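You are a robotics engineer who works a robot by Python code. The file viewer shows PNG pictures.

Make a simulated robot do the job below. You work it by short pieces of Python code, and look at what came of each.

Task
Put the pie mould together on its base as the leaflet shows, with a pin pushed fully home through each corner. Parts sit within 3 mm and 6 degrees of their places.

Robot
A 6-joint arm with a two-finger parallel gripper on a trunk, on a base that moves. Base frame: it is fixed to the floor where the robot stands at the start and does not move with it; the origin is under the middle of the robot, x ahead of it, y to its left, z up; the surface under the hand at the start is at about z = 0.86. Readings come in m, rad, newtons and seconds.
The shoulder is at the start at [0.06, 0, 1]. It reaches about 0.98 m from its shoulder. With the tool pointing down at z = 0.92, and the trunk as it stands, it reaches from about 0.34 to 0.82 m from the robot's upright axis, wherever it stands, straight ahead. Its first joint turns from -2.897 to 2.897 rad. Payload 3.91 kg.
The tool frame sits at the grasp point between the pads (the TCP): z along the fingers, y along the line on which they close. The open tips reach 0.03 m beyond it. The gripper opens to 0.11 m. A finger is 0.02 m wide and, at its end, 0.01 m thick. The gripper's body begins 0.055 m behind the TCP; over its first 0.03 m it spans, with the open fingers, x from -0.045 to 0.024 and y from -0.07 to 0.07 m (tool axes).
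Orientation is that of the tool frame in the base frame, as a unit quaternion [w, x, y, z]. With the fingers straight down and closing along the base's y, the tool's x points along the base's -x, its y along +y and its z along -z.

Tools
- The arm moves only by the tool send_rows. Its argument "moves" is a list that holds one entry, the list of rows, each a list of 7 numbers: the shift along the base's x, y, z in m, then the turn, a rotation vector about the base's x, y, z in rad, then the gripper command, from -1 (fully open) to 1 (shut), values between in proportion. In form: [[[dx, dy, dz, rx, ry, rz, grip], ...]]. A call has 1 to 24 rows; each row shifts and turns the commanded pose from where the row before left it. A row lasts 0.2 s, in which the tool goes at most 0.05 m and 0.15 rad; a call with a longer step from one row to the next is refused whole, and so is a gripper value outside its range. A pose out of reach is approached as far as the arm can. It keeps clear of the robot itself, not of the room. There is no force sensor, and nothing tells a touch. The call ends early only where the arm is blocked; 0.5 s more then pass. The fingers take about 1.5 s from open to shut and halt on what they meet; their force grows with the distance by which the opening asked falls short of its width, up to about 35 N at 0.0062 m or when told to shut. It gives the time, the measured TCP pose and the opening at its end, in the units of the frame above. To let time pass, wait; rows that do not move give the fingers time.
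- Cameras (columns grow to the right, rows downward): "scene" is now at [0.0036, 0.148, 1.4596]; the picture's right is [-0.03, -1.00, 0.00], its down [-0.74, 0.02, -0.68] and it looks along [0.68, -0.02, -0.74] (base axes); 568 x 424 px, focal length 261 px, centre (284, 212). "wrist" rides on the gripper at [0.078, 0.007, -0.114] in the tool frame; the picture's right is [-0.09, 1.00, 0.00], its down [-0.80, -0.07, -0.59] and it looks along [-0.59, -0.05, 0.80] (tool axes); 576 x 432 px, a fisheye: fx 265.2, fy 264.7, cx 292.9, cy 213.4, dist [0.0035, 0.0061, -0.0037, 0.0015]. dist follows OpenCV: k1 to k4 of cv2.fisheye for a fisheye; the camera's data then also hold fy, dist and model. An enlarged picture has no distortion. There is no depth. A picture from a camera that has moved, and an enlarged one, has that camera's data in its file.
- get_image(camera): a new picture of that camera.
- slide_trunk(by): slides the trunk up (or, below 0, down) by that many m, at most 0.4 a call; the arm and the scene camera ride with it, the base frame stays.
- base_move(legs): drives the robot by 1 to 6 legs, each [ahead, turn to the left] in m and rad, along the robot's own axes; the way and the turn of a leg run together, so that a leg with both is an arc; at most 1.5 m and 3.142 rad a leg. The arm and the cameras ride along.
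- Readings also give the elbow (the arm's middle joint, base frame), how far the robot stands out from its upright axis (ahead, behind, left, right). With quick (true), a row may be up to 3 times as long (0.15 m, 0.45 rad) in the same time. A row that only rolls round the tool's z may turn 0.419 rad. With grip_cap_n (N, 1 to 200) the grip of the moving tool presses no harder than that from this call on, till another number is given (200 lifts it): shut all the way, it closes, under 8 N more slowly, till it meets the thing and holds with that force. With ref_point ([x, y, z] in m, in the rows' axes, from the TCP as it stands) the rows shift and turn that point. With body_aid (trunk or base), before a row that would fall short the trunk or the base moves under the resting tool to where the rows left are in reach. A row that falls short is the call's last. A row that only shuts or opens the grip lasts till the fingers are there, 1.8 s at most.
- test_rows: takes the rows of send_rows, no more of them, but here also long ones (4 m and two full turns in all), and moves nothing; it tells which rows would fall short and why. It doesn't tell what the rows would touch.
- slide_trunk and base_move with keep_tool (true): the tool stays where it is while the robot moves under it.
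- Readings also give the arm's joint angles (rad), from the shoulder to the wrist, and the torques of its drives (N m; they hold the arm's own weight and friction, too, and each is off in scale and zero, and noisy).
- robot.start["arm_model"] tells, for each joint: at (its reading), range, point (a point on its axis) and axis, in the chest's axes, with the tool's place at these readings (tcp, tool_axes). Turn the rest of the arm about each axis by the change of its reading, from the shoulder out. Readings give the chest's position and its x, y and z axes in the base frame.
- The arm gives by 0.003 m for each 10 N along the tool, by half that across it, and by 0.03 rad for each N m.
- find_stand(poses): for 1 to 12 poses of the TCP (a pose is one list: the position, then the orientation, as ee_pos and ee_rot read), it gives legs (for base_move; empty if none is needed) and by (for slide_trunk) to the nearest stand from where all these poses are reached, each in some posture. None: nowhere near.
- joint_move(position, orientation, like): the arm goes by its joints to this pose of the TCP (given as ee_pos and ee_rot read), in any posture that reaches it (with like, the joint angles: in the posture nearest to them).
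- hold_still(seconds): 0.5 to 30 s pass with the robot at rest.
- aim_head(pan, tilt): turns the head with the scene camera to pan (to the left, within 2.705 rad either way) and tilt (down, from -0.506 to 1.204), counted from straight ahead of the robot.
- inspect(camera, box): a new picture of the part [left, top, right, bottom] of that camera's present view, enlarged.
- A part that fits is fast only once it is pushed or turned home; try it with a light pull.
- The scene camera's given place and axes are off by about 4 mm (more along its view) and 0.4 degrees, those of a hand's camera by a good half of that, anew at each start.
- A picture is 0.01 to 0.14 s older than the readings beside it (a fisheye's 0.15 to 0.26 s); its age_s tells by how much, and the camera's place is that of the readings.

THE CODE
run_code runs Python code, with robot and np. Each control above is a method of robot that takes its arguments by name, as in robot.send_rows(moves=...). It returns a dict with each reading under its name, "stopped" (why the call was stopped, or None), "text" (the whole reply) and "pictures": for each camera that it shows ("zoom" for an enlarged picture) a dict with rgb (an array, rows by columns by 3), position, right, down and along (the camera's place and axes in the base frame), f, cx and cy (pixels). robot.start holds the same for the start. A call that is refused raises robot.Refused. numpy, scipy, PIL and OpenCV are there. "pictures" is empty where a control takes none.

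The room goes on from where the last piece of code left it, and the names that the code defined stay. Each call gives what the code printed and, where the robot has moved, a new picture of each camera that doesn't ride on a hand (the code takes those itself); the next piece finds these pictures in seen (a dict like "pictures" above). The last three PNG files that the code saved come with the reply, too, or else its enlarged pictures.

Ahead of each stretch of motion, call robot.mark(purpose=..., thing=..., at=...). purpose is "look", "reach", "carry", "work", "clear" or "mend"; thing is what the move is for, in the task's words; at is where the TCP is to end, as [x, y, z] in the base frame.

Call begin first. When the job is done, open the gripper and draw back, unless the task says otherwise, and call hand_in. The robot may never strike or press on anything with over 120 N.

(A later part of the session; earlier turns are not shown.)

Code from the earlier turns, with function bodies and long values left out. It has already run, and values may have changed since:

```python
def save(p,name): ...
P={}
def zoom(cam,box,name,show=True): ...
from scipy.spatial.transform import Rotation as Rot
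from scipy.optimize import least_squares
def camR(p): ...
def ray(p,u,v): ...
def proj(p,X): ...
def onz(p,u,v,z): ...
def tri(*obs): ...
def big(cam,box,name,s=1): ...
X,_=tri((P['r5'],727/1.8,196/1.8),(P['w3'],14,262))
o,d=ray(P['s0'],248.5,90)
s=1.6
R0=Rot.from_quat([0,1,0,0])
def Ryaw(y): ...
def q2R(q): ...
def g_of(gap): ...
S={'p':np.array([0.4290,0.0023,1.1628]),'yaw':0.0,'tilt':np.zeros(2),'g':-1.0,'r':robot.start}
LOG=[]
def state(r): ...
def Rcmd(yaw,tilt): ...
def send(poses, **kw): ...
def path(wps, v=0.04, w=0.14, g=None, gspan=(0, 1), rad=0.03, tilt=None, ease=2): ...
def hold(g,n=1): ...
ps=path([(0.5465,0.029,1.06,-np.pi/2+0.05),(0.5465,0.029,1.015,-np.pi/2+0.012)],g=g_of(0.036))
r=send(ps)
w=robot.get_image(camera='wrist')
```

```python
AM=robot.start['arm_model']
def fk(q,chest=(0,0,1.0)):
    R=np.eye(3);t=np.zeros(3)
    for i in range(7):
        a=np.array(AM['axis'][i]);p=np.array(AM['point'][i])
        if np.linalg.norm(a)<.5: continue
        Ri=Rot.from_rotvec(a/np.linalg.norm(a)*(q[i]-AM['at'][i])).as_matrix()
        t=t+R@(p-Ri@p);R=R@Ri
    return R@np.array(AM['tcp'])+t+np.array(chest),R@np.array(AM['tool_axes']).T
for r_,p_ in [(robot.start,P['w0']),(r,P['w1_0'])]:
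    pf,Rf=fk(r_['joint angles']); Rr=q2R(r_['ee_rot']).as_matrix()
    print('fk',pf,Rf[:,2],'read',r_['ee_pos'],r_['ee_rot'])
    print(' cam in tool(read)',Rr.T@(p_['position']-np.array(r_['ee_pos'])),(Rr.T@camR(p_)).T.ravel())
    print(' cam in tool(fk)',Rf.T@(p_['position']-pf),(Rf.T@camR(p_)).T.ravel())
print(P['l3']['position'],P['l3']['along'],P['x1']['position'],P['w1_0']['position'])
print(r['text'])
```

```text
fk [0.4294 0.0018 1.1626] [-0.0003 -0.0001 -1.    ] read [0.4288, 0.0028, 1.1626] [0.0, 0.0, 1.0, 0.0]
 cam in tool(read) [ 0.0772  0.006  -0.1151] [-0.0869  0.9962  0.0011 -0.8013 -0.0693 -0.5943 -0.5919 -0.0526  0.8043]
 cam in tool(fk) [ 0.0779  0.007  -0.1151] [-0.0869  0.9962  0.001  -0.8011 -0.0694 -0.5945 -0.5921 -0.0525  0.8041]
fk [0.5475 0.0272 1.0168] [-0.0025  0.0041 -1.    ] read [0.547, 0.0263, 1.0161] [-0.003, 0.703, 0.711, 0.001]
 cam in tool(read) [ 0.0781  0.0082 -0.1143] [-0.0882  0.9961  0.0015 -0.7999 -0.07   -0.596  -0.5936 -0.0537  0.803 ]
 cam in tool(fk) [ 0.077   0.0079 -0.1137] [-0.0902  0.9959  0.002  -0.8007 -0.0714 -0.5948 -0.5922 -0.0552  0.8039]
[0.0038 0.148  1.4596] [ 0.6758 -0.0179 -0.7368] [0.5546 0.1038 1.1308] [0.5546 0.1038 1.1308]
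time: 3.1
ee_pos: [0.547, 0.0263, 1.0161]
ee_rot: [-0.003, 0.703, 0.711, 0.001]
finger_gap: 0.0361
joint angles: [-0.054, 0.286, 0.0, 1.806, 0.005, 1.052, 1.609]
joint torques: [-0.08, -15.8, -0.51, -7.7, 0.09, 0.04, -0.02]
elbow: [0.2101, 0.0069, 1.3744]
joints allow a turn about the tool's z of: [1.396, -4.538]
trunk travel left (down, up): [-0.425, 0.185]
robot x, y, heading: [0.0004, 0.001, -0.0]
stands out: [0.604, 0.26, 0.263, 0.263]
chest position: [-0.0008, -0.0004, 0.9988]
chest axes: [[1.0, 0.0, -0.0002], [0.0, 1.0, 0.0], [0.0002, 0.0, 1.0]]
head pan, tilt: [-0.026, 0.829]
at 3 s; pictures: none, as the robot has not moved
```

```python
from scipy.ndimage import map_coordinates,gaussian_filter
from scipy.optimize import minimize
def gray(p):
    if 'gray' not in p: p['gray']=np.asarray(p['rgb'],float).mean(2)
    return p['gray']
def samp(p,X):
    uv=proj(p,X); return map_coordinates(gray(p),[uv[:,1]-0.5,uv[:,0]-0.5],order=1,mode='nearest')
def circ_fit(p,u,v,z,rr=(0.0028,0.0048),search=0.0012):
    c=onz(p,u,v,z); th=np.linspace(0,2*np.pi,48,endpoint=False); e=np.c_[np.cos(th),np.sin(th),0*th]
    def sc(a):
        cc=c+[a[0],a[1],0]; d=samp(p,cc+e*(a[2]+0.0004))-samp(p,cc+e*(a[2]-0.0004))
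        return -np.mean(np.sign(d)*np.sqrt(abs(d)))
    best=min(((sc([a,b,r_]),a,b,r_) for a in np.linspace(-search,search,7) for b in np.linspace(-search,search,7) for r_ in np.linspace(*rr,8)))
    o=minimize(lambda a:sc(a*1e-3),np.array(best[1:])*1e3,method='Nelder-Mead',options=dict(xatol=.005,fatol=1e-3,initial_simplex=np.array(best[1:])*1e3+np.r_[np.zeros((1,3)),np.eye(3)*.2]))
    a=o.x*1e-3; uv=proj(p,c+[a[0],a[1],0])[0]
    return uv[0],uv[1],a[2],-o.fun
SL={'shA_L':(0.949,[('r1',125,382),('r6',238/1.8,197/1.8),('w5',738/1.6,399/1.6),('x1',72/1.7,89/1.7)]),
'shA_R':(0.949,[('r1',443,376),('w5',116/1.6,463/1.6),('x1',250/1.7,709/1.7),('x2',110/1.7,181/1.7)]),
'shB_L':(0.949,[('r2',138,371),('w4',783/1.6,312/1.6),('x1',308/1.7,912/1.7),('x2',190/1.7,458/1.7)]),
'shB_R':(0.949,[('r5',570/1.8,606/1.8),('w4',130/1.6,374/1.6)]),
'lnR':(0.916,[('r5',493/1.8,471/1.8),('w4',204/1.6,668/1.6),('x2',592/1.7,739/1.7)]),
'lnL':(0.916,[('r1',89,305)]),
'lfR':(0.916,[('r5',412/1.8,229/1.8),('w1',100,479)]),
'lfL':(0.916,[('r1',86,166),('w1',438,451)]),
}
OBS={}
for k,(z,l) in SL.items():
    OBS[k]=[]
    for n,u,v in l:
        a=circ_fit(P[n],u,v,z); print(k,n,np.round([u,v],1),np.round(a[:2],1),round(a[2]*1e3,2),round(a[3],1),onz(P[n],a[0],a[1],z))
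        OBS[k].append((n,a[0],a[1]))
```

```text
shA_L r1 [125 382] [126.1 383.6] 3.66 7.8 [0.4769 0.1428 0.949 ]
shA_L r6 [132.2 109.4] [131.9 109.1] 3.67 7.9 [0.4768 0.1428 0.949 ]
shA_L w5 [461.2 249.4] [461.9 251.6] 2.99 6.7 [0.4762 0.1424 0.949 ]
shA_L x1 [42.4 52.4] [44.  51.6] 3.08 6.8 [0.4878 0.14   0.949 ]
shA_R r1 [443 376] [445.  377.6] 2.92 8.5 [0.4768 0.0523 0.949 ]
shA_R w5 [ 72.5 289.4] [ 72.8 289.1] 3.13 7.7 [0.4774 0.0522 0.949 ]
shA_R x1 [147.1 417.1] [147.5 417.8] 3.39 10.0 [0.4885 0.0525 0.949 ]
shA_R x2 [ 64.7 106.5] [ 64.6 106.9] 3.45 10.4 [0.4885 0.0525 0.949 ]
shB_L r2 [138 371] [139.3 373.1] 2.93 8.3 [0.4773 0.0051 0.949 ]
shB_L w4 [489.4 195. ] [489.8 195.9] 3.64 7.4 [0.4787 0.0052 0.949 ]
shB_L x1 [181.2 536.5] [181.8 536.9] 3.35 10.7 [0.4892 0.0067 0.949 ]
shB_L x2 [111.8 269.4] [111.8 270.6] 3.45 11.4 [0.4891 0.0068 0.949 ]
shB_R r5 [316.7 336.7] [317.5 338.5] 2.9 8.8 [ 0.4781 -0.0853  0.949 ]
shB_R w4 [ 81.2 233.8] [ 80.9 236.2] 3.63 8.7 [ 0.48   -0.0854  0.949 ]
lnR r5 [273.9 261.7] [273.8 263.3] 2.84 8.6 [ 0.5419 -0.0943  0.916 ]
lnR w4 [127.5 417.5] [128.8 418.3] 2.86 8.6 [ 0.5433 -0.0938  0.916 ]
lnR x2 [348.2 434.7] [348.3 434.6] 2.57 6.9 [ 0.5521 -0.0895  0.916 ]
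lnL r1 [ 89 305] [ 88.7 306.1] 3.6 6.8 [0.5405 0.1535 0.916 ]
lfR r5 [228.9 127.2] [229.3 129.2] 2.81 8.1 [ 0.606  -0.0938  0.916 ]
lfR w1 [100 479] [ 99.5 479.2] 2.68 6.2 [ 0.6073 -0.093   0.916 ]
lfL r1 [ 86 166] [ 85.2 168.8] 2.88 7.4 [0.6037 0.154  0.916 ]
lfL w1 [438 451] [435.8 451.2] 2.79 5.6 [0.6035 0.1544 0.916 ]
at 3 s; pictures: none, as the robot has not moved
```

```python
big('wrist',[100,0,240,140],'x3',1.6)
big('wrist',[130,130,260,260],'x4',1.6)
big('scene',[296,150,352,200],'x5',1.7)
```

```text
at 3 s; pictures: x3.png, x4.png, x5.png
```

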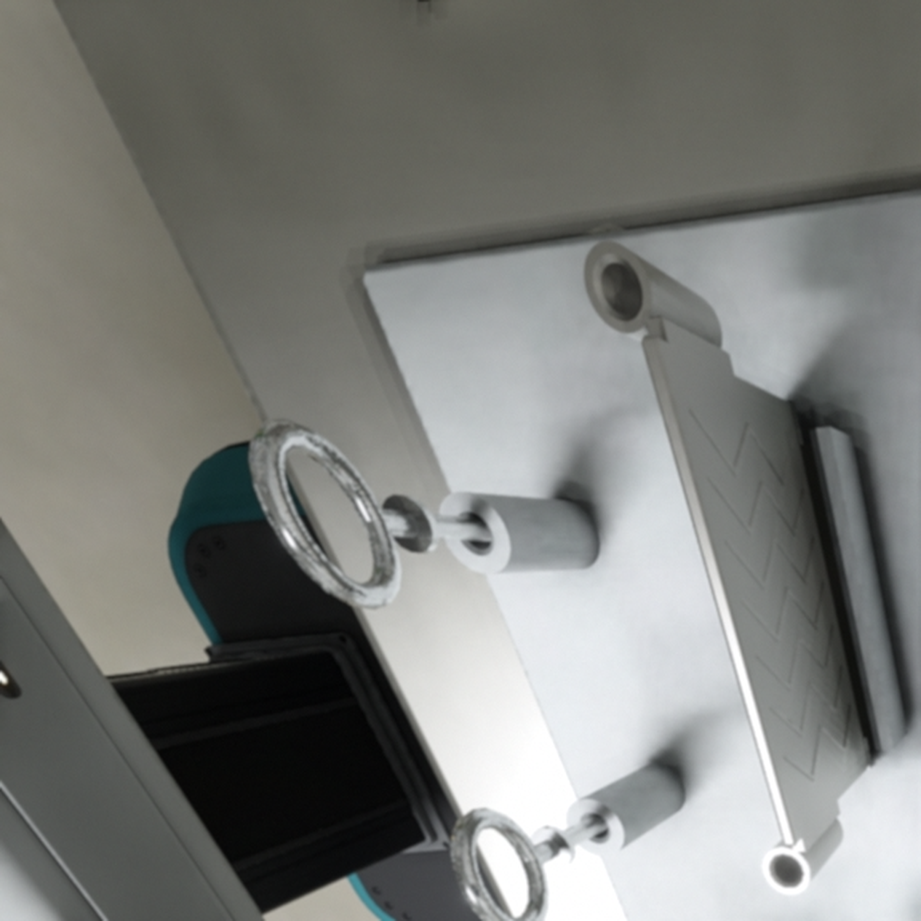

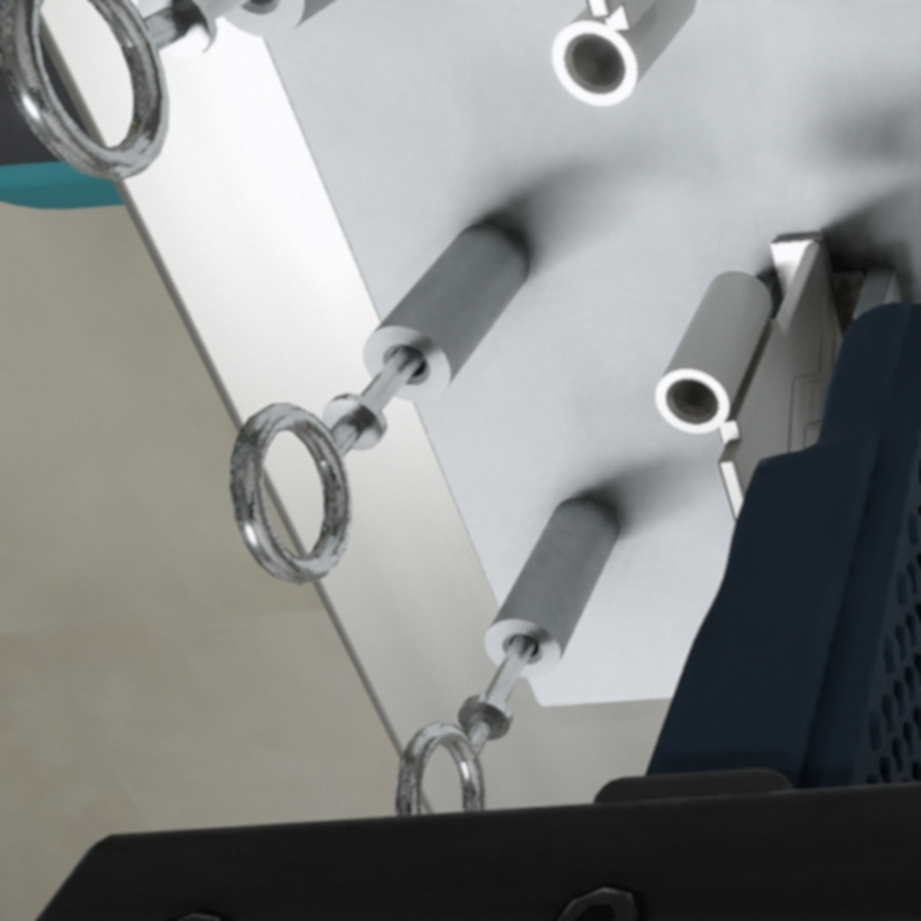

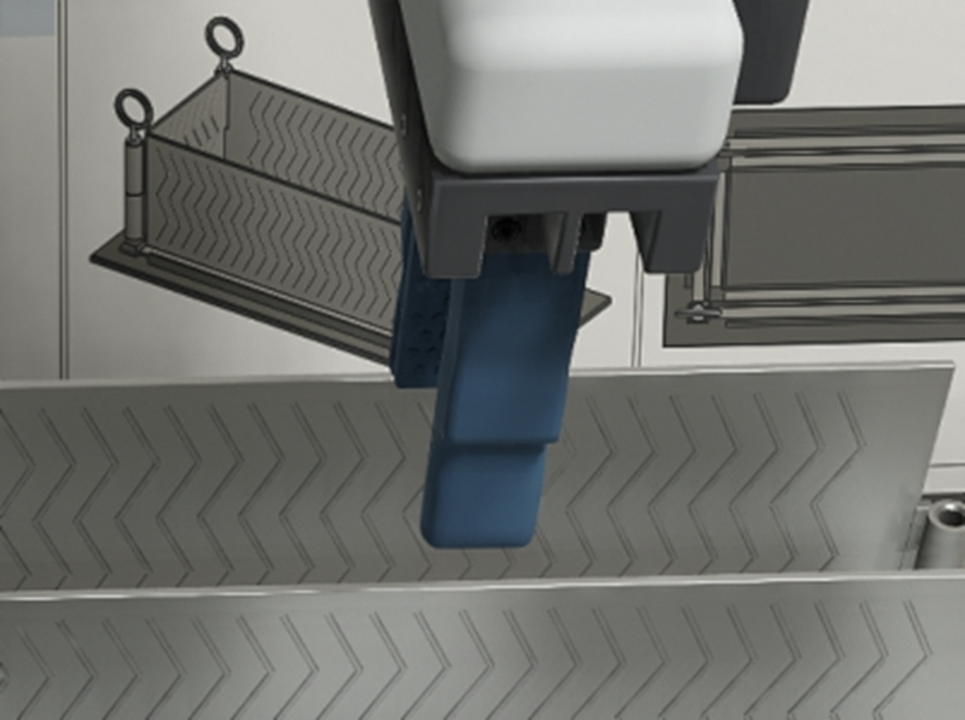

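```python
def add(k,*l):
    OBS.setdefault(k,[])
    for n,u,v,s in l: OBS[k].append((n,u/s,v/s))
def addc(k,z,*l,**kw):
    OBS.setdefault(k,[])
    for n,u,v,s in l:
        a=circ_fit(P[n],u/s,v/s,z,**kw); OBS[k].append((n,a[0],a[1])); print(k,n,np.round([u/s,v/s],1),np.round(a,4))
addc('shA_L',0.94,('x3',621,288,1.6)); addc('shA_R',0.94,('x4',595,63,1.6)); addc('shB_L',0.94,('x4',692,401,1.6))
add('ring1',('r6',499,535,1.8),('w1',441,193,1),('x3',325,514,1.6))
add('ring2',('r3',426,173,1),('w5',184,73,1.6),('x3',499,868,1.6))
add('ring3',('r4',170,150,1),('w1',200,220,1),('x4',290,492,1.6))
add('ring4',('r4',368,145,1),('w1',83,233,1))
add('h1',('r3',205,277,1),('x3',474,532,1.6)); add('h2',('r3',418,271,1),('x3',597,826,1.6))
add('h3',('r4',154,240,1),('x4',408,365,1.6)); add('h4',('r4',343,234,1),('x4',523,648,1.6))
add('rack_nR',('r4',484,376,1),('w1',18,158,1),('x4',541,705,1.6)); add('rack_nL',('w1',483,105,1),('x3',363,272,1.6),('w6',76,9,1.6))
add('blk_nR',('b3',548,558,1.8),('w6',362,306,1.6)); add('blk_fR',('b3',569,118,1.8),('w6',244,818,1.6))
add('blk_nL',('b1',122,313,1),('w2',418,283,1)); add('blk_fL',('b1',196,95,1),('w2',347,404,1))
add('shA_tL',('r6',301,127,1.8),('x3',652,340,1.6)); add('shB_tL',('r5',58,577,1.8),('w4',736,364,1.6),('x4',727,463,1.6))
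add('shB_tR',('r5',530,566,1.8),('w4',180,417,1.6)); add('ln_tR',('r5',497,295,1.8),('w4',214,816,1.6)); add('ln_tL',('r1',108,203,1))
add('lf_tR',('r5',415,55,1.8),('w1',103,514,1)); add('lf_tL',('r1',104,65,1))
EQZ=[['shA_L','shA_R','shB_L','shB_R'],['lnR','lnL','lfR','lfL'],['h1','h2','h3','h4'],['rack_nR','rack_nL'],['blk_nR','blk_fR','blk_nL','blk_fL'],['shA_tL','shB_tL','shB_tR','ln_tR','ln_tL','lf_tR','lf_tL']]
def iswrist(p): return p['position'][0]>0.2
def pid(p): return tuple(np.round(p['position'],4))
CAL={'s':np.zeros(6),'w':np.zeros(6),'pose':{}}
def cor(p,cal=None):
    cal=cal or CAL
    if isinstance(p,str): p=P[p]
    d=cal['w'] if iswrist(p) else cal['s']; R=camR(p); U,_,Vt=np.linalg.svd(R); R=U@Vt
    pos=np.array(p['position'])+R@d[:3]; R=R@Rot.from_rotvec(d[3:]).as_matrix()
    e=cal['pose'].get(pid(p))
    if e is not None: pos=pos+e[:3]; R=Rot.from_rotvec(e[3:]).as_matrix()@R
    gray(p); q=dict(p); q.update(position=pos,right=R[:,0],down=R[:,1],along=R[:,2]); return q
PT={}
EXTRA=[]
def BA(sp=0.0004,sr=0.0008,verbose=True):
    keys=list(OBS); ids=sorted({pid(P[n]) for k in keys for n,_,_ in OBS[k]})
    X0=[]
    for k in keys:
        if k in PT: X0.append(PT[k])
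        elif len({pid(P[n]) for n,_,_ in OBS[k]})>1: X0.append(tri(*[(cor(n),u,v) for n,u,v in OBS[k]])[0])
        else: n,u,v=OBS[k][0]; X0.append(onz(cor(n),u,v,0.92))
    names=sorted({n for k in keys for n,_,_ in OBS[k]})
    def unpack(x):
        cal={'s':x[:6],'w':x[6:12],'pose':{i:x[12+6*j:18+6*j] for j,i in enumerate(ids)}}
        return cal,dict(zip(keys,x[12+6*len(ids):].reshape(-1,3)))
    def res(x,det=False):
        cal,X=unpack(x); C={n:cor(n,cal) for n in names}; o=[];D=[]
        for k in keys:
            for n,u,v in OBS[k]:
                e=proj(C[n],X[k])[0]-[u,v]; dist=np.linalg.norm(X[k]-C[n]['position']); mm=dist/C[n]['f']
                sig=np.hypot(0.7,0.00012/mm); o+=list(e/sig); D.append((k,n,e,np.linalg.norm(e)/sig))
        for g in EQZ:
            z=np.array([X[k][2] for k in g if k in X]); o+=list((z-z.mean())/0.0002)
        for f in EXTRA: o+=list(f(X,cal))
        o+=list(cal['s']/[.003,.003,.005,.005,.005,.005])+list(cal['w']/[.0017,.0017,.003,.003,.003,.003])
        for i in ids: o+=list(cal['pose'][i]/(np.array([sp]*3+[sr]*3)*(1 if i[0]>0.2 else 0.25)))
        return D if det else np.array(o)
    x0=np.r_[CAL['s'],CAL['w'],np.concatenate([CAL['pose'].get(i,np.zeros(6)) for i in ids]),np.ravel(X0)]
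    s=least_squares(res,x0,x_scale=1e-3,loss='soft_l1',f_scale=2.0,max_nfev=25)
    cal,X=unpack(s.x); CAL.update(cal); PT.update(X)
    sd=np.sqrt(np.diag(np.linalg.inv(s.jac.T@s.jac))); _,SD=unpack(sd)
    print('cost',s.cost,len(s.fun)-len(s.x),'scene',cal['s']*1e3,'wrist',cal['w']*1e3,'sd',sd[:12]*1e3)
    for i in ids: print(i,cal['pose'][i]*1e3)
    print('bad',[(k,n,e.round(1)) for k,n,e,m in res(s.x,True) if m>2.5])
    if verbose:
        for k in keys: print(k,X[k],(SD[k]*1e3).round(1))
BA()
```

```text
shA_L x3 [388.1 180. ] [389.2504 181.7717   0.0032   6.7081]
shA_R x4 [371.9  39.4] [371.9074  40.1666   0.0037  11.5283]
shB_L x4 [432.5 250.6] [432.9554 251.3334   0.0037  12.2966]
cost 55.965636383230944 80 scene [-1.9916  3.5391 -2.7801  2.7235  4.1129 -2.861 ] wrist [-2.4053  1.5423 -0.3171  0.1402 -2.4627  1.1872] sd [1.7787 2.1578 3.5142 2.2788 2.28   2.0653 0.6988 1.458  1.9349 1.619  1.8475 2.2897]
(np.float64(0.0036), np.float64(0.148), np.float64(1.4596)) [-0.004   0.0024  0.0023 -0.0119  0.0104 -0.0017]
(np.float64(0.3516), np.float64(0.0088), np.float64(1.2777)) [ 0.5338 -0.0683 -0.8649  0.2956 -0.6619 -1.3771]
(np.float64(0.5546), np.float64(0.1038), np.float64(1.1308)) [-0.0538  0.4609  1.1465  0.6007  0.4874  1.0683]
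bad [('ring2', 'x3', array([0.7, 2.9])), ('rack_nR', 'w1', array([-0.8,  2.5])), ('lf_tR', 'w1', array([-0.9,  2. ]))]
shA_L [0.4813 0.1419 0.9416] [0.7 1.2 2.7]
shA_R [0.482  0.0497 0.9416] [0.6 0.7 2.7]
shB_L [0.4828 0.0016 0.9418] [0.6 0.6 2.7]
shB_R [ 0.4842 -0.0908  0.9416] [0.6 0.6 2.7]
lnR [ 0.5489 -0.0998  0.908 ] [0.7 0.7 2.9]
lnL [0.5465 0.1525 0.908 ] [1.  1.3 2.9]
lfR [ 0.6144 -0.0995  0.908 ] [1.1 0.8 2.9]
lfL [0.611  0.1532 0.908 ] [1.2 1.3 2.9]
ring1 [0.4243 0.1173 0.9528] [0.8 1.1 2.6]
ring2 [0.4253 0.0572 0.9526] [0.7 0.8 2.7]
ring3 [ 0.426  -0.003   0.9525] [0.7 0.6 2.7]
ring4 [ 0.4268 -0.0634  0.9526] [0.8 0.7 2.8]
h1 [0.4242 0.1156 0.91  ] [0.8 1.1 2.8]
h2 [0.4253 0.0555 0.9098] [0.8 0.8 2.8]
h3 [ 0.4257 -0.0049  0.9098] [0.7 0.6 2.8]
h4 [ 0.4264 -0.0648  0.9099] [0.7 0.6 2.8]
rack_nR [ 0.401  -0.1142  0.8664] [0.8 0.8 3. ]
rack_nL [0.3972 0.1643 0.8663] [1.  1.3 3. ]
blk_nR [0.4451 0.2194 0.8711] [1.  1.6 3. ]
blk_fR [0.5375 0.2205 0.871 ] [1.  1.6 3. ]
blk_nL [0.4417 0.4696 0.871 ] [1.6 3.1 3. ]
blk_fL [0.5339 0.4707 0.871 ] [1.6 3.2 3. ]
shA_tL [0.486  0.135  0.9475] [0.7 1.1 2.7]
shB_tL [ 0.4874 -0.0053  0.9476] [0.6 0.6 2.7]
shB_tR [ 0.4882 -0.0834  0.9475] [0.6 0.6 2.7]
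ln_tR [ 0.5536 -0.0928  0.9476] [0.8 0.7 2.7]
ln_tL [0.5514 0.1461 0.9475] [0.9 1.2 2.7]
lf_tR [ 0.6188 -0.0924  0.9476] [1.1 0.8 2.7]
lf_tL [0.6168 0.1464 0.9475] [1.2 1.3 2.7]
at 3 s; pictures: none, as the robot has not moved
```

```python
BA(0.0006,0.0011,False)
for k in ['ln_tL','ln_tR','lnL','lnR','shA_L','shA_R','blk_nR','blk_fL']: print(k,PT[k])
for z in [0.984,0.986,0.988]:
    a=onz(cor('x2'),398/1.7,380/1.7,z);b=onz(cor('x2'),702/1.7,354/1.7,z); print(z,a,b,(a+b)/2,np.linalg.norm(a-b))
    a=onz(cor('x5'),478/1.7,547/1.7,z); print('  scene near finger outer tip mid',a,'far inner left corner',onz(cor('x5'),397/1.7,386/1.7,z))
c=cor('x2');print(c['position'],camR(c).T)
```

```text
cost 47.06374742264663 80 scene [-2.0289  3.2918 -7.2862 -1.8938  2.9813 -3.8765] wrist [-2.7668  0.1965 -0.0028  0.8834 -1.571   0.0454] sd [1.7706 2.0294 3.7003 2.2314 2.2739 2.0856 0.7886 1.339  1.9726 1.6776 1.8629 2.2647]
(np.float64(0.0036), np.float64(0.148), np.float64(1.4596)) [-0.0088  0.005  -0.001  -0.0136  0.006   0.0022]
(np.float64(0.3516), np.float64(0.0088), np.float64(1.2777)) [ 0.1645 -0.2506 -0.5493  0.3616 -0.0979 -1.9538]
(np.float64(0.5546), np.float64(0.1038), np.float64(1.1308)) [-0.0227  0.1662  0.5703  0.2292  0.5181  1.6804]
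bad [('ring2', 'x3', array([0.6, 3. ])), ('rack_nR', 'w1', array([-1.2,  2.7]))]
ln_tL [0.5507 0.1471 0.9442]
ln_tR [ 0.5534 -0.0937  0.9442]
lnL [0.5463 0.1536 0.9036]
lnR [ 0.549  -0.101   0.9036]
shA_L [0.4804 0.1428 0.9382]
shA_R [0.4812 0.0498 0.9382]
blk_nR [0.4441 0.2212 0.8663]
blk_fL [0.5333 0.4751 0.8661]
0.984 [0.528 0.035 0.984] [0.567  0.0358 0.984 ] [0.5475 0.0354 0.984 ] 0.038979863759989505
  scene near finger outer tip mid [0.5202 0.0267 0.984 ] far inner left corner [0.5673 0.0366 0.984 ]
0.986 [0.5284 0.036  0.986 ] [0.5668 0.0367 0.986 ] [0.5476 0.0363 0.986 ] 0.03845133040346087
  scene near finger outer tip mid [0.518  0.0272 0.986 ] far inner left corner [0.5649 0.0371 0.986 ]
0.988 [0.5287 0.0369 0.988 ] [0.5666 0.0376 0.988 ] [0.5476 0.0373 0.988 ] 0.037922797046932334
  scene near finger outer tip mid [0.5158 0.0277 0.988 ] far inner left corner [0.5625 0.0376 0.988 ]
[0.5518 0.104  1.1315] [[ 0.9971 -0.0762 -0.0065]
 [-0.0576 -0.8048  0.5908]
 [-0.0503 -0.5887 -0.8068]]
at 3 s; pictures: none, as the robot has not moved
```

```python
robot.mark(purpose='reach',thing='long wall of the pie mould',at=[0.552,0.027,0.947])
r=send(path([(0.5513,0.028,0.98,-np.pi/2+0.010),(0.5513,0.028,0.947,-np.pi/2+0.010)],v=0.025,g=g_of(0.022)))
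big('wrist',[150,0,380,230],'y1',1.7)
big('wrist',[240,120,360,260],'y2',1.6)
big('scene',[296,160,352,210],'y3',1.7)
print(P['y1']['position'])
```

```text
t 4.6 pos [0.5529 0.0255 0.948 ] cmd [0.5513 0.028  0.947 ] yaw -1.5595 cmd -1.5608 zaxis [ 0.0028  0.0028 -1.    ] gap 0.0218 stopped None
 q [-0.051, 0.375, 0.0, 1.881, 0.005, 0.88, 1.607] tq [0.2, -15.89, -0.7, -7.51, 0.15, -0.05, -0.04] chest [-0.001, -0.0004, 0.9988]
[0.5579 0.103  1.0629]
at 5 s; pictures: scene, y1.png, y2.png, y3.png
```

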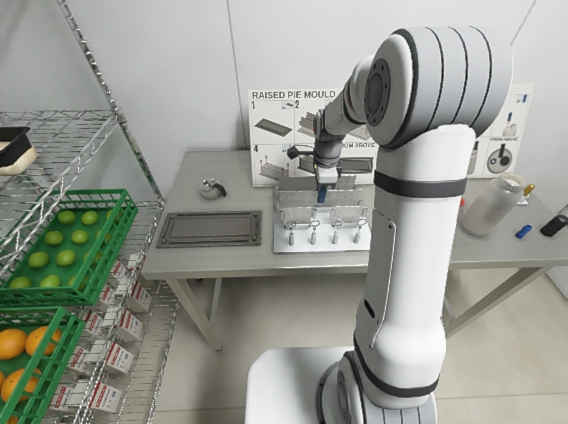

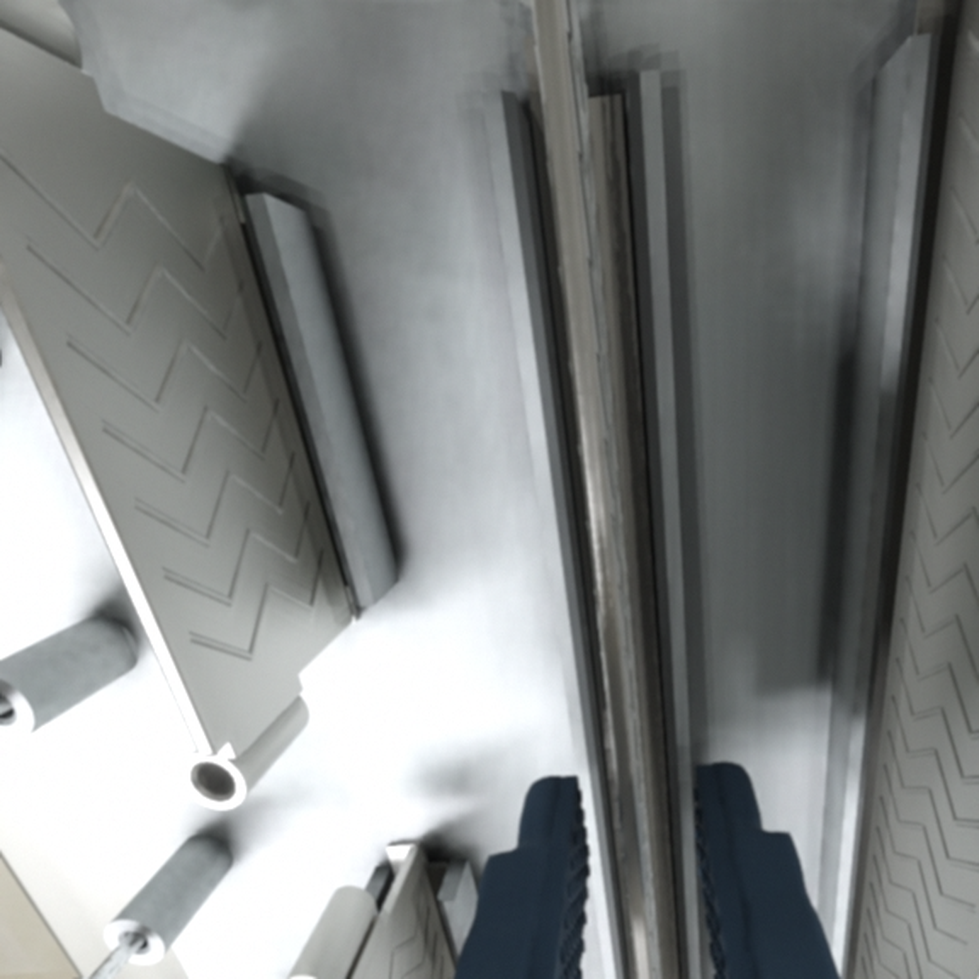

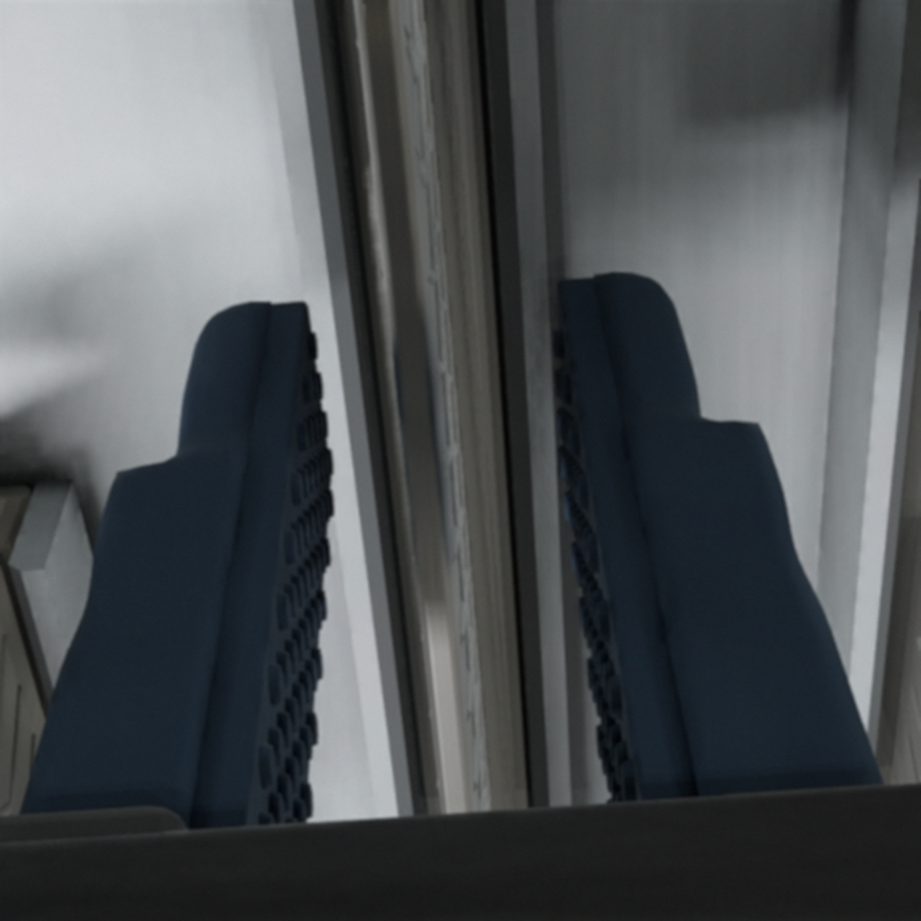

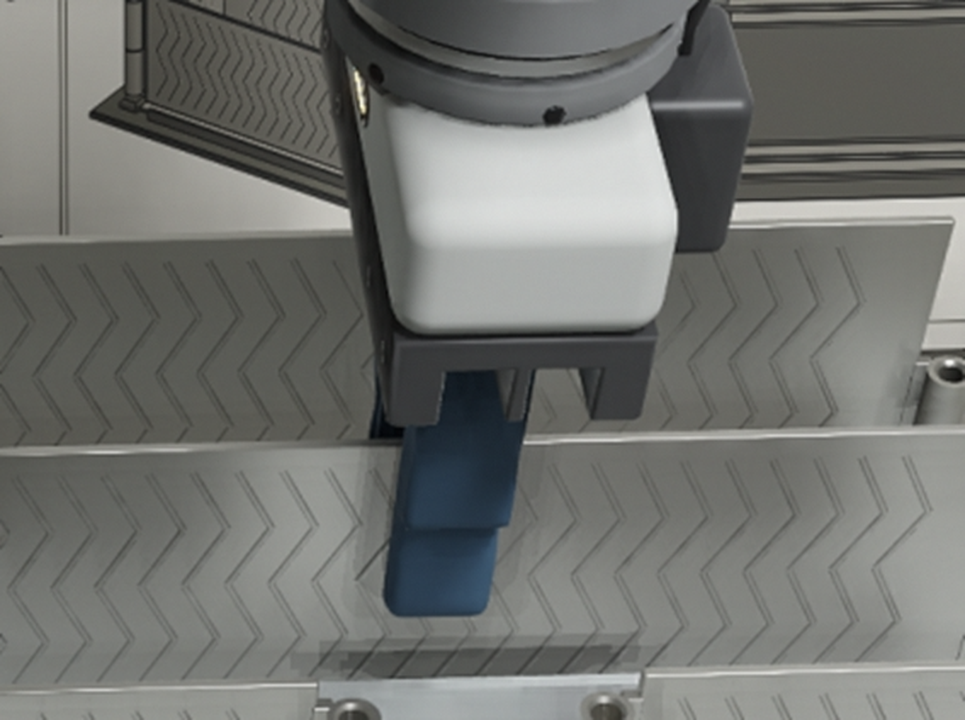

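```python
addc('shA_R',0.94,('y1',213,779,1.7)); add('h3',('y1',135,942,1.7))
r=send(hold(1.0,1))
big('scene',[270,165,380,235],'y4',1.7)
robot.mark(purpose='carry',thing='long wall of the pie mould',at=[0.5305,0.348,0.947])
r=send(path([(0.5513,0.028,1.062,S['yaw'])],v=0.03,ease=3))
big('scene',[265,130,385,220],'y5',1.7)
big('wrist',[180,0,400,240],'y6',1.6)
```

```text
shA_R y1 [125.3 458.2] [125.5644 460.0897   0.0036  10.9623]
t 5.3 pos [0.5529 0.0255 0.9476] cmd [0.5513 0.028  0.947 ] yaw -1.5595 cmd -1.5608 zaxis [ 0.0028  0.0028 -1.    ] gap 0.0029 stopped None
 q [-0.051, 0.377, 0.0, 1.883, 0.005, 0.88, 1.607] tq [-0.17, -16.48, -0.58, -7.78, -0.07, 0.01, 0.07] chest [-0.0008, -0.0004, 0.9987]
t 7.2 pos [0.552  0.0267 1.0622] cmd [0.5513 0.028  1.062 ] yaw -1.5595 cmd -1.5608 zaxis [ 0.0028  0.0028 -1.    ] gap 0.0029 stopped None
 q [-0.051, 0.253, 0.0, 1.723, 0.003, 1.162, 1.609] tq [-0.01, -15.36, -0.48, -9.31, 0.11, 0.1, 0.01] chest [-0.0007, -0.0004, 0.9987]
at 7 s; pictures: scene, y4.png, y5.png, y6.png
```

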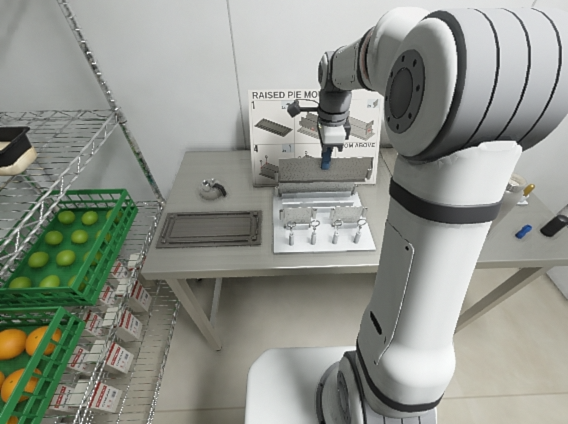

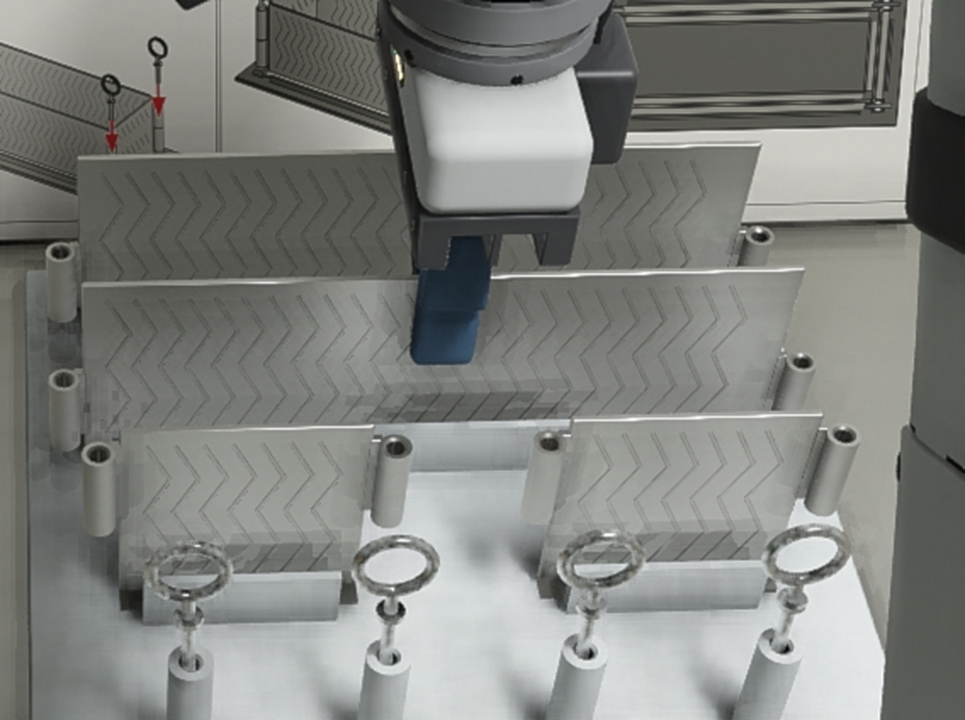

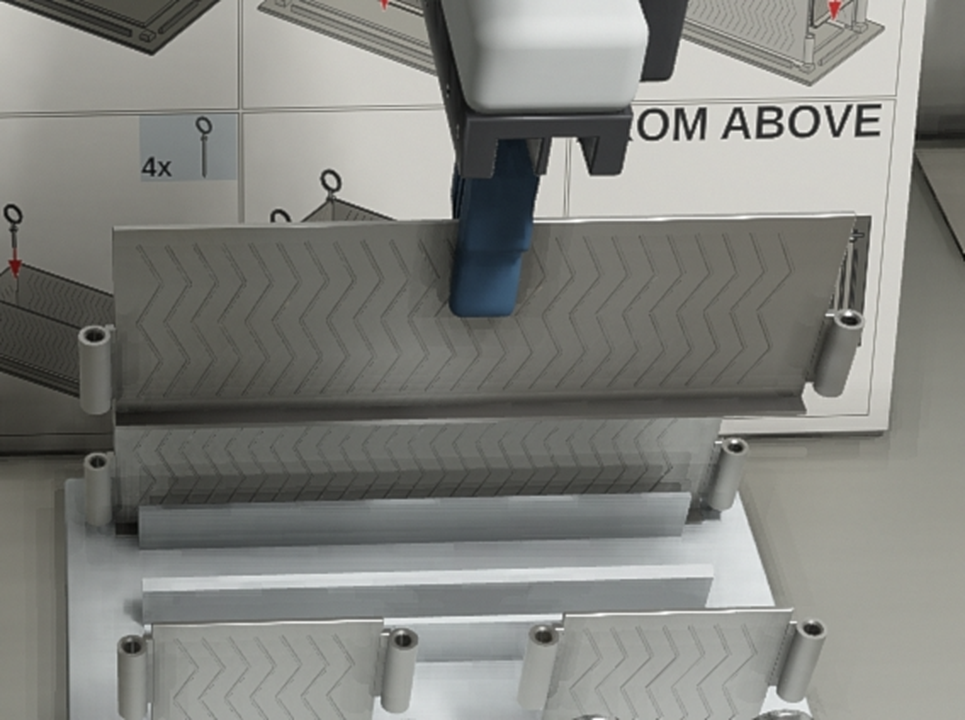

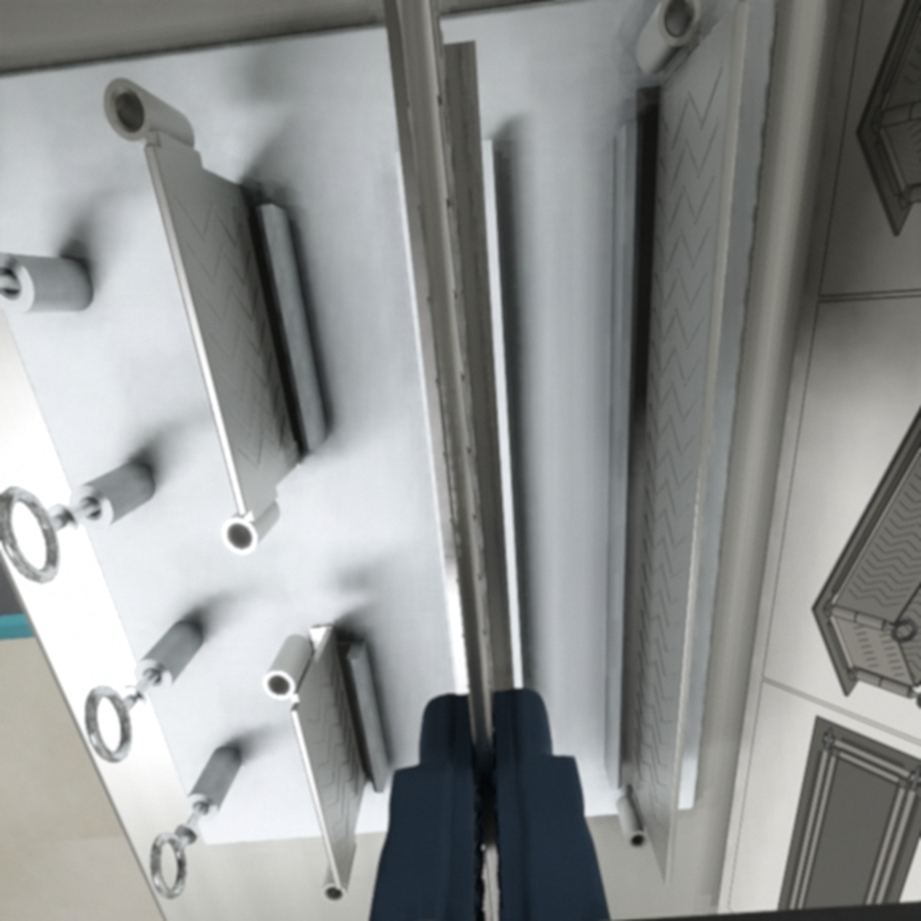

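```python
s=1.6
addc('shA_L',0.94,('y6',128,109,s)); addc('shA_R',0.94,('y6',240,535,s)); addc('shB_L',0.94,('y6',280,685,s)); addc('shB_R',0.94,('y6',334,892,s))
addc('lfL',0.905,('y6',679,17,s),rr=(0.0025,0.004)); addc('lfR',0.905,('y6',637,840,s),rr=(0.0025,0.004))
add('ring2',('y6',27,534,s)); add('ring3',('y6',108,724,s)); add('ring4',('y6',168,864,s)); add('rack_nR',('y6',204,843,s))
BA(0.0006,0.0011)
big('scene',[268,150,308,190],'y7',1.7)
big('scene',[342,150,382,190],'y8',1.7)
```

```text
shA_L y6 [80.  68.1] [81.4656 69.9745  0.0032  6.7138]
shA_R y6 [150.  334.4] [149.9014 335.37     0.0036   9.4774]
shB_L y6 [175.  428.1] [174.4584 428.6205   0.0034   9.2042]
shB_R y6 [208.8 557.5] [208.8206 558.7993   0.0032   6.9465]
lfL y6 [424.4  10.6] [424.4146  11.0063   0.0036   5.0624]
lfR y6 [398.1 525. ] [398.7569 525.5307   0.0028   6.0773]
cost 54.50952289609316 104 scene [-1.3157  2.5464 -3.8195 -0.3373  3.0103 -3.3405] wrist [-2.4851  0.5524  0.6091  0.0608 -1.6795 -0.1857] sd [1.6454 1.9296 3.1364 2.0563 2.0943 2.0084 0.7183 1.3227 1.8835 1.5215 1.8107 2.1948]
(np.float64(0.0036), np.float64(0.148), np.float64(1.4596)) [-0.0064  0.0034 -0.0016 -0.0129  0.0014  0.0012]
(np.float64(0.3516), np.float64(0.0088), np.float64(1.2777)) [ 0.1751 -0.1808 -0.3633  0.6919 -0.3404 -2.6471]
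(np.float64(0.5546), np.float64(0.1038), np.float64(1.1308)) [-0.513   0.3871  1.7861  0.5036  1.039   0.9561]
(np.float64(0.5579), np.float64(0.103), np.float64(1.0629)) [ 0.6229  0.0864 -0.332   0.0473 -0.2635  0.0786]
(np.float64(0.5581), np.float64(0.1036), np.float64(1.1759)) [-0.1532 -0.3432 -0.313  -0.1873  0.1693  0.6548]
bad [('ring2', 'x3', array([0.5, 2.8])), ('rack_nR', 'w1', array([-1.2,  2.4])), ('lf_tR', 'w1', array([-0.7,  1.7]))]
shA_L [0.4806 0.142  0.9408] [0.8 1.  2.3]
shA_R [0.4813 0.0497 0.9408] [0.7 0.7 2.3]
shB_L [0.4821 0.0015 0.9409] [0.6 0.6 2.3]
shB_R [ 0.4835 -0.0909  0.9407] [0.7 0.6 2.3]
lnR [ 0.5486 -0.1     0.9064] [0.7 0.7 2.5]
lnL [0.5461 0.1528 0.9064] [0.9 1.1 2.5]
lfR [ 0.6142 -0.0997  0.9064] [0.9 0.8 2.5]
lfL [0.6108 0.1537 0.9064] [0.9 1.1 2.5]
ring1 [0.4236 0.1173 0.952 ] [0.8 0.9 2.3]
ring2 [0.4246 0.0572 0.9519] [0.8 0.7 2.3]
ring3 [ 0.4254 -0.0031  0.9517] [0.7 0.6 2.3]
ring4 [ 0.4262 -0.0636  0.9516] [0.8 0.7 2.3]
h1 [0.4234 0.1157 0.9091] [0.9 0.9 2.4]
h2 [0.4245 0.0554 0.9089] [0.8 0.8 2.4]
h3 [ 0.425  -0.0051  0.9088] [0.8 0.6 2.4]
h4 [ 0.4258 -0.0651  0.9089] [0.7 0.7 2.4]
rack_nR [ 0.4002 -0.1145  0.8656] [0.8 0.8 2.5]
rack_nL [0.3963 0.1643 0.8655] [1.  1.1 2.5]
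blk_nR [0.4446 0.2198 0.8693] [1.  1.3 2.6]
blk_fR [0.5371 0.221  0.8692] [1.1 1.4 2.6]
blk_nL [0.4411 0.4708 0.8691] [1.6 2.5 2.6]
blk_fL [0.5335 0.4719 0.8692] [1.6 2.6 2.6]
shA_tL [0.4852 0.1351 0.9466] [0.8 1.  2.3]
shB_tL [ 0.4867 -0.0054  0.9467] [0.6 0.6 2.3]
shB_tR [ 0.4876 -0.0835  0.9466] [0.7 0.6 2.3]
ln_tR [ 0.5529 -0.0928  0.9467] [0.8 0.7 2.3]
ln_tL [0.5505 0.1463 0.9467] [0.9 1.1 2.3]
lf_tR [ 0.6179 -0.0923  0.9467] [1.  0.8 2.3]
lf_tL [0.6158 0.1467 0.9467] [1.1 1.1 2.3]
at 7 s; pictures: y7.png, y8.png
```

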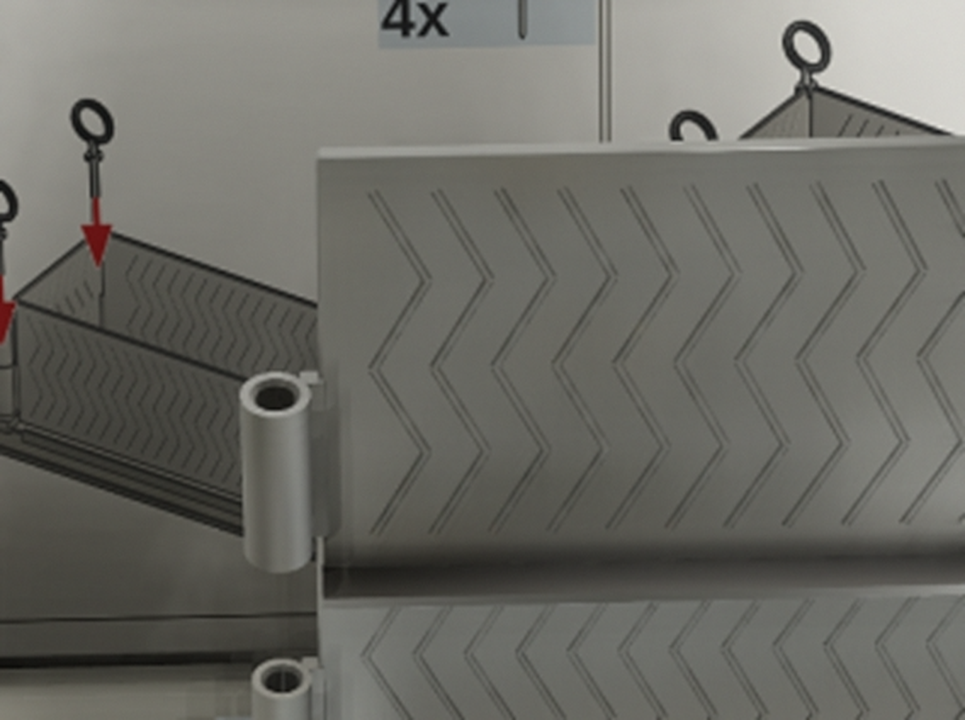

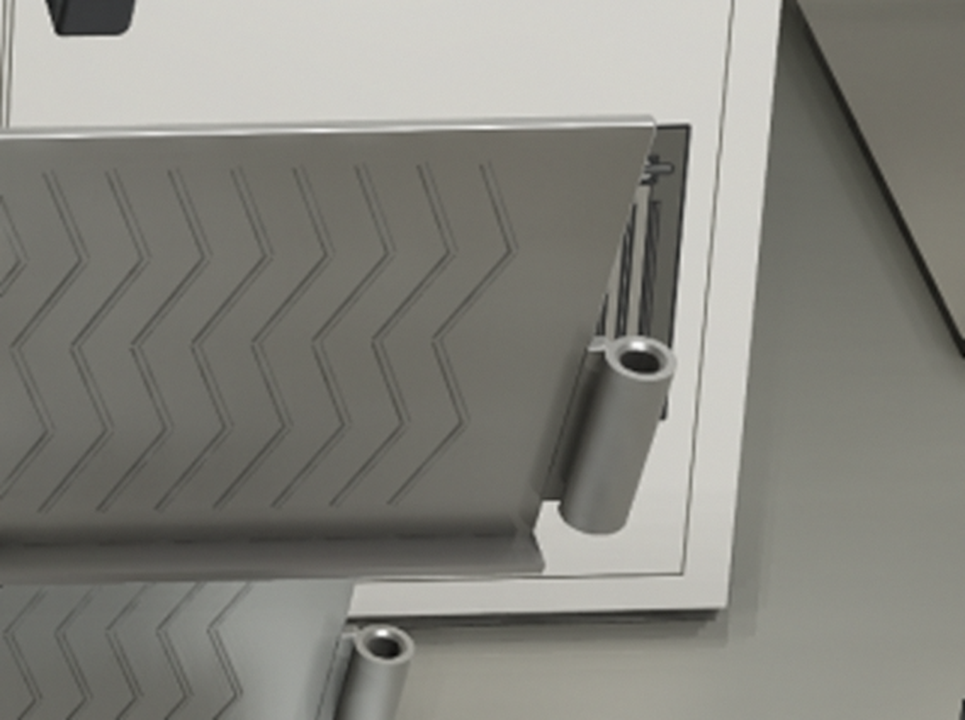

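```python
def onx(p,u,v,x):
    o,d=ray(p,u,v); return o+d*(x-o[0])/d[0]
def ony(p,u,v,y):
    o,d=ray(p,u,v); return o+d*(y-o[1])/d[1]
s=1.7
a=onx(cor('y7'),317/s,153/s,0.5508);b=onx(cor('y8'),657/s,122/s,0.5532);print(a,b,(a+b)/2,np.linalg.norm(a-b))
print('sleeves',onx(cor('y7'),275/s,394/s,0.5462),onx(cor('y8'),641/s,358/s,0.5486))
print('sleeve bottoms',onx(cor('y7'),277/s,550/s,0.5462),onx(cor('y8'),593/s,513/s,0.5486))
print('foot',onx(cor('y7'),322/s,600/s,0.5508-.008),onx(cor('y8'),544/s,570/s,0.5532-.008))
print('finger tip',onx(cor('y5'),482/s,316/s,0.552-0.0115))
# base
s=1.8;c=cor('b3')
for nm,u,v,z in [('nR corner top',668,680,.8645),('fR corner top',687,62,.8645),('floor nR bottom',472,519,.8645),('floor nR top',460,493,.868),('floor fR top',479,193,.868),('far rail bot R',477,124,.8645),('far rail top back',475,84,.8692),('near rail bot',444,624,.8645),('near rail top back',442,591,.8692),('end rail near bot L',580,506,.8645),('end rail near bot R',604,506,.8645),('blk nR bot L',511,611,.8645),('blk nR bot R',586,609,.8645),('blk fR bot L',535,166,.8645),('blk fR bot R',605,165,.8645),('blk nR top',518,535,.8692),('blk nR top',575,581,.8692)]:
    print(nm,onz(c,u/s,v/s,z))
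```

```text
[0.5508 0.1466 1.0616] [ 0.5532 -0.093   1.0618] [0.552  0.0268 1.0617] 0.23955586901075437
sleeves [0.5462 0.1532 1.0221] [ 0.5486 -0.0993  1.0228]
sleeve bottoms [0.5462 0.1534 0.9921] [ 0.5486 -0.0994  0.993 ]
foot [0.5428 0.1467 0.9849] [ 0.5452 -0.093   0.9845]
finger tip [0.5405 0.0262 1.0326]
nR corner top [0.4248 0.2007 0.8645]
fR corner top [0.5539 0.2019 0.8645]
floor nR bottom [0.4564 0.2326 0.8645]
floor nR top [0.4589 0.2343 0.868 ]
floor fR top [0.5217 0.2352 0.868 ]
far rail bot R [0.5403 0.237  0.8645]
far rail top back [0.5452 0.2372 0.8692]
near rail bot [0.4361 0.2357 0.8645]
near rail top back [0.4389 0.2357 0.8692]
end rail near bot L [0.4586 0.2157 0.8645]
end rail near bot R [0.4585 0.2119 0.8645]
blk nR bot L [0.4384 0.2254 0.8645]
blk nR bot R [0.4385 0.2139 0.8645]
blk fR bot L [0.5306 0.2267 0.8645]
blk fR bot R [0.5306 0.2149 0.8645]
blk nR top [0.4495 0.2246 0.8692]
blk nR top [0.4404 0.2153 0.8692]
at 7 s; pictures: none, as the robot has not moved
```

```python
Y=np.pi/2+0.0136
ps=path([(0.535,0.29,1.062,0.85),(0.531,0.347,1.03,1.42),(0.531,0.347,0.972,Y)],v=0.035,w=0.149,ease=2)
print(len(ps))
r=send(ps)
big('scene',[150,160,270,250],'z1',1.7)
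w=robot.get_image(camera='wrist'); P['z0']=w['pictures']['wrist']; save(P['z0'],'z0.png')
big('wrist',[190,0,400,240],'z2',1.6)
```

```text
23
t 12.3 pos [0.5318 0.3453 0.9734] cmd [0.531 0.347 0.972] yaw 1.5793 cmd 1.5844 zaxis [ 0.0028  0.     -1.    ] gap 0.0029 stopped None
 q [-0.632, 0.548, 0.0, 1.518, -0.002, 1.072, -0.948] tq [0.61, -20.82, -0.62, -8.71, 0.13, 0.04, -0.03] chest [-0.0008, -0.0002, 0.9988]
at 12 s; pictures: scene, z1.png, z0.png, z2.png
```

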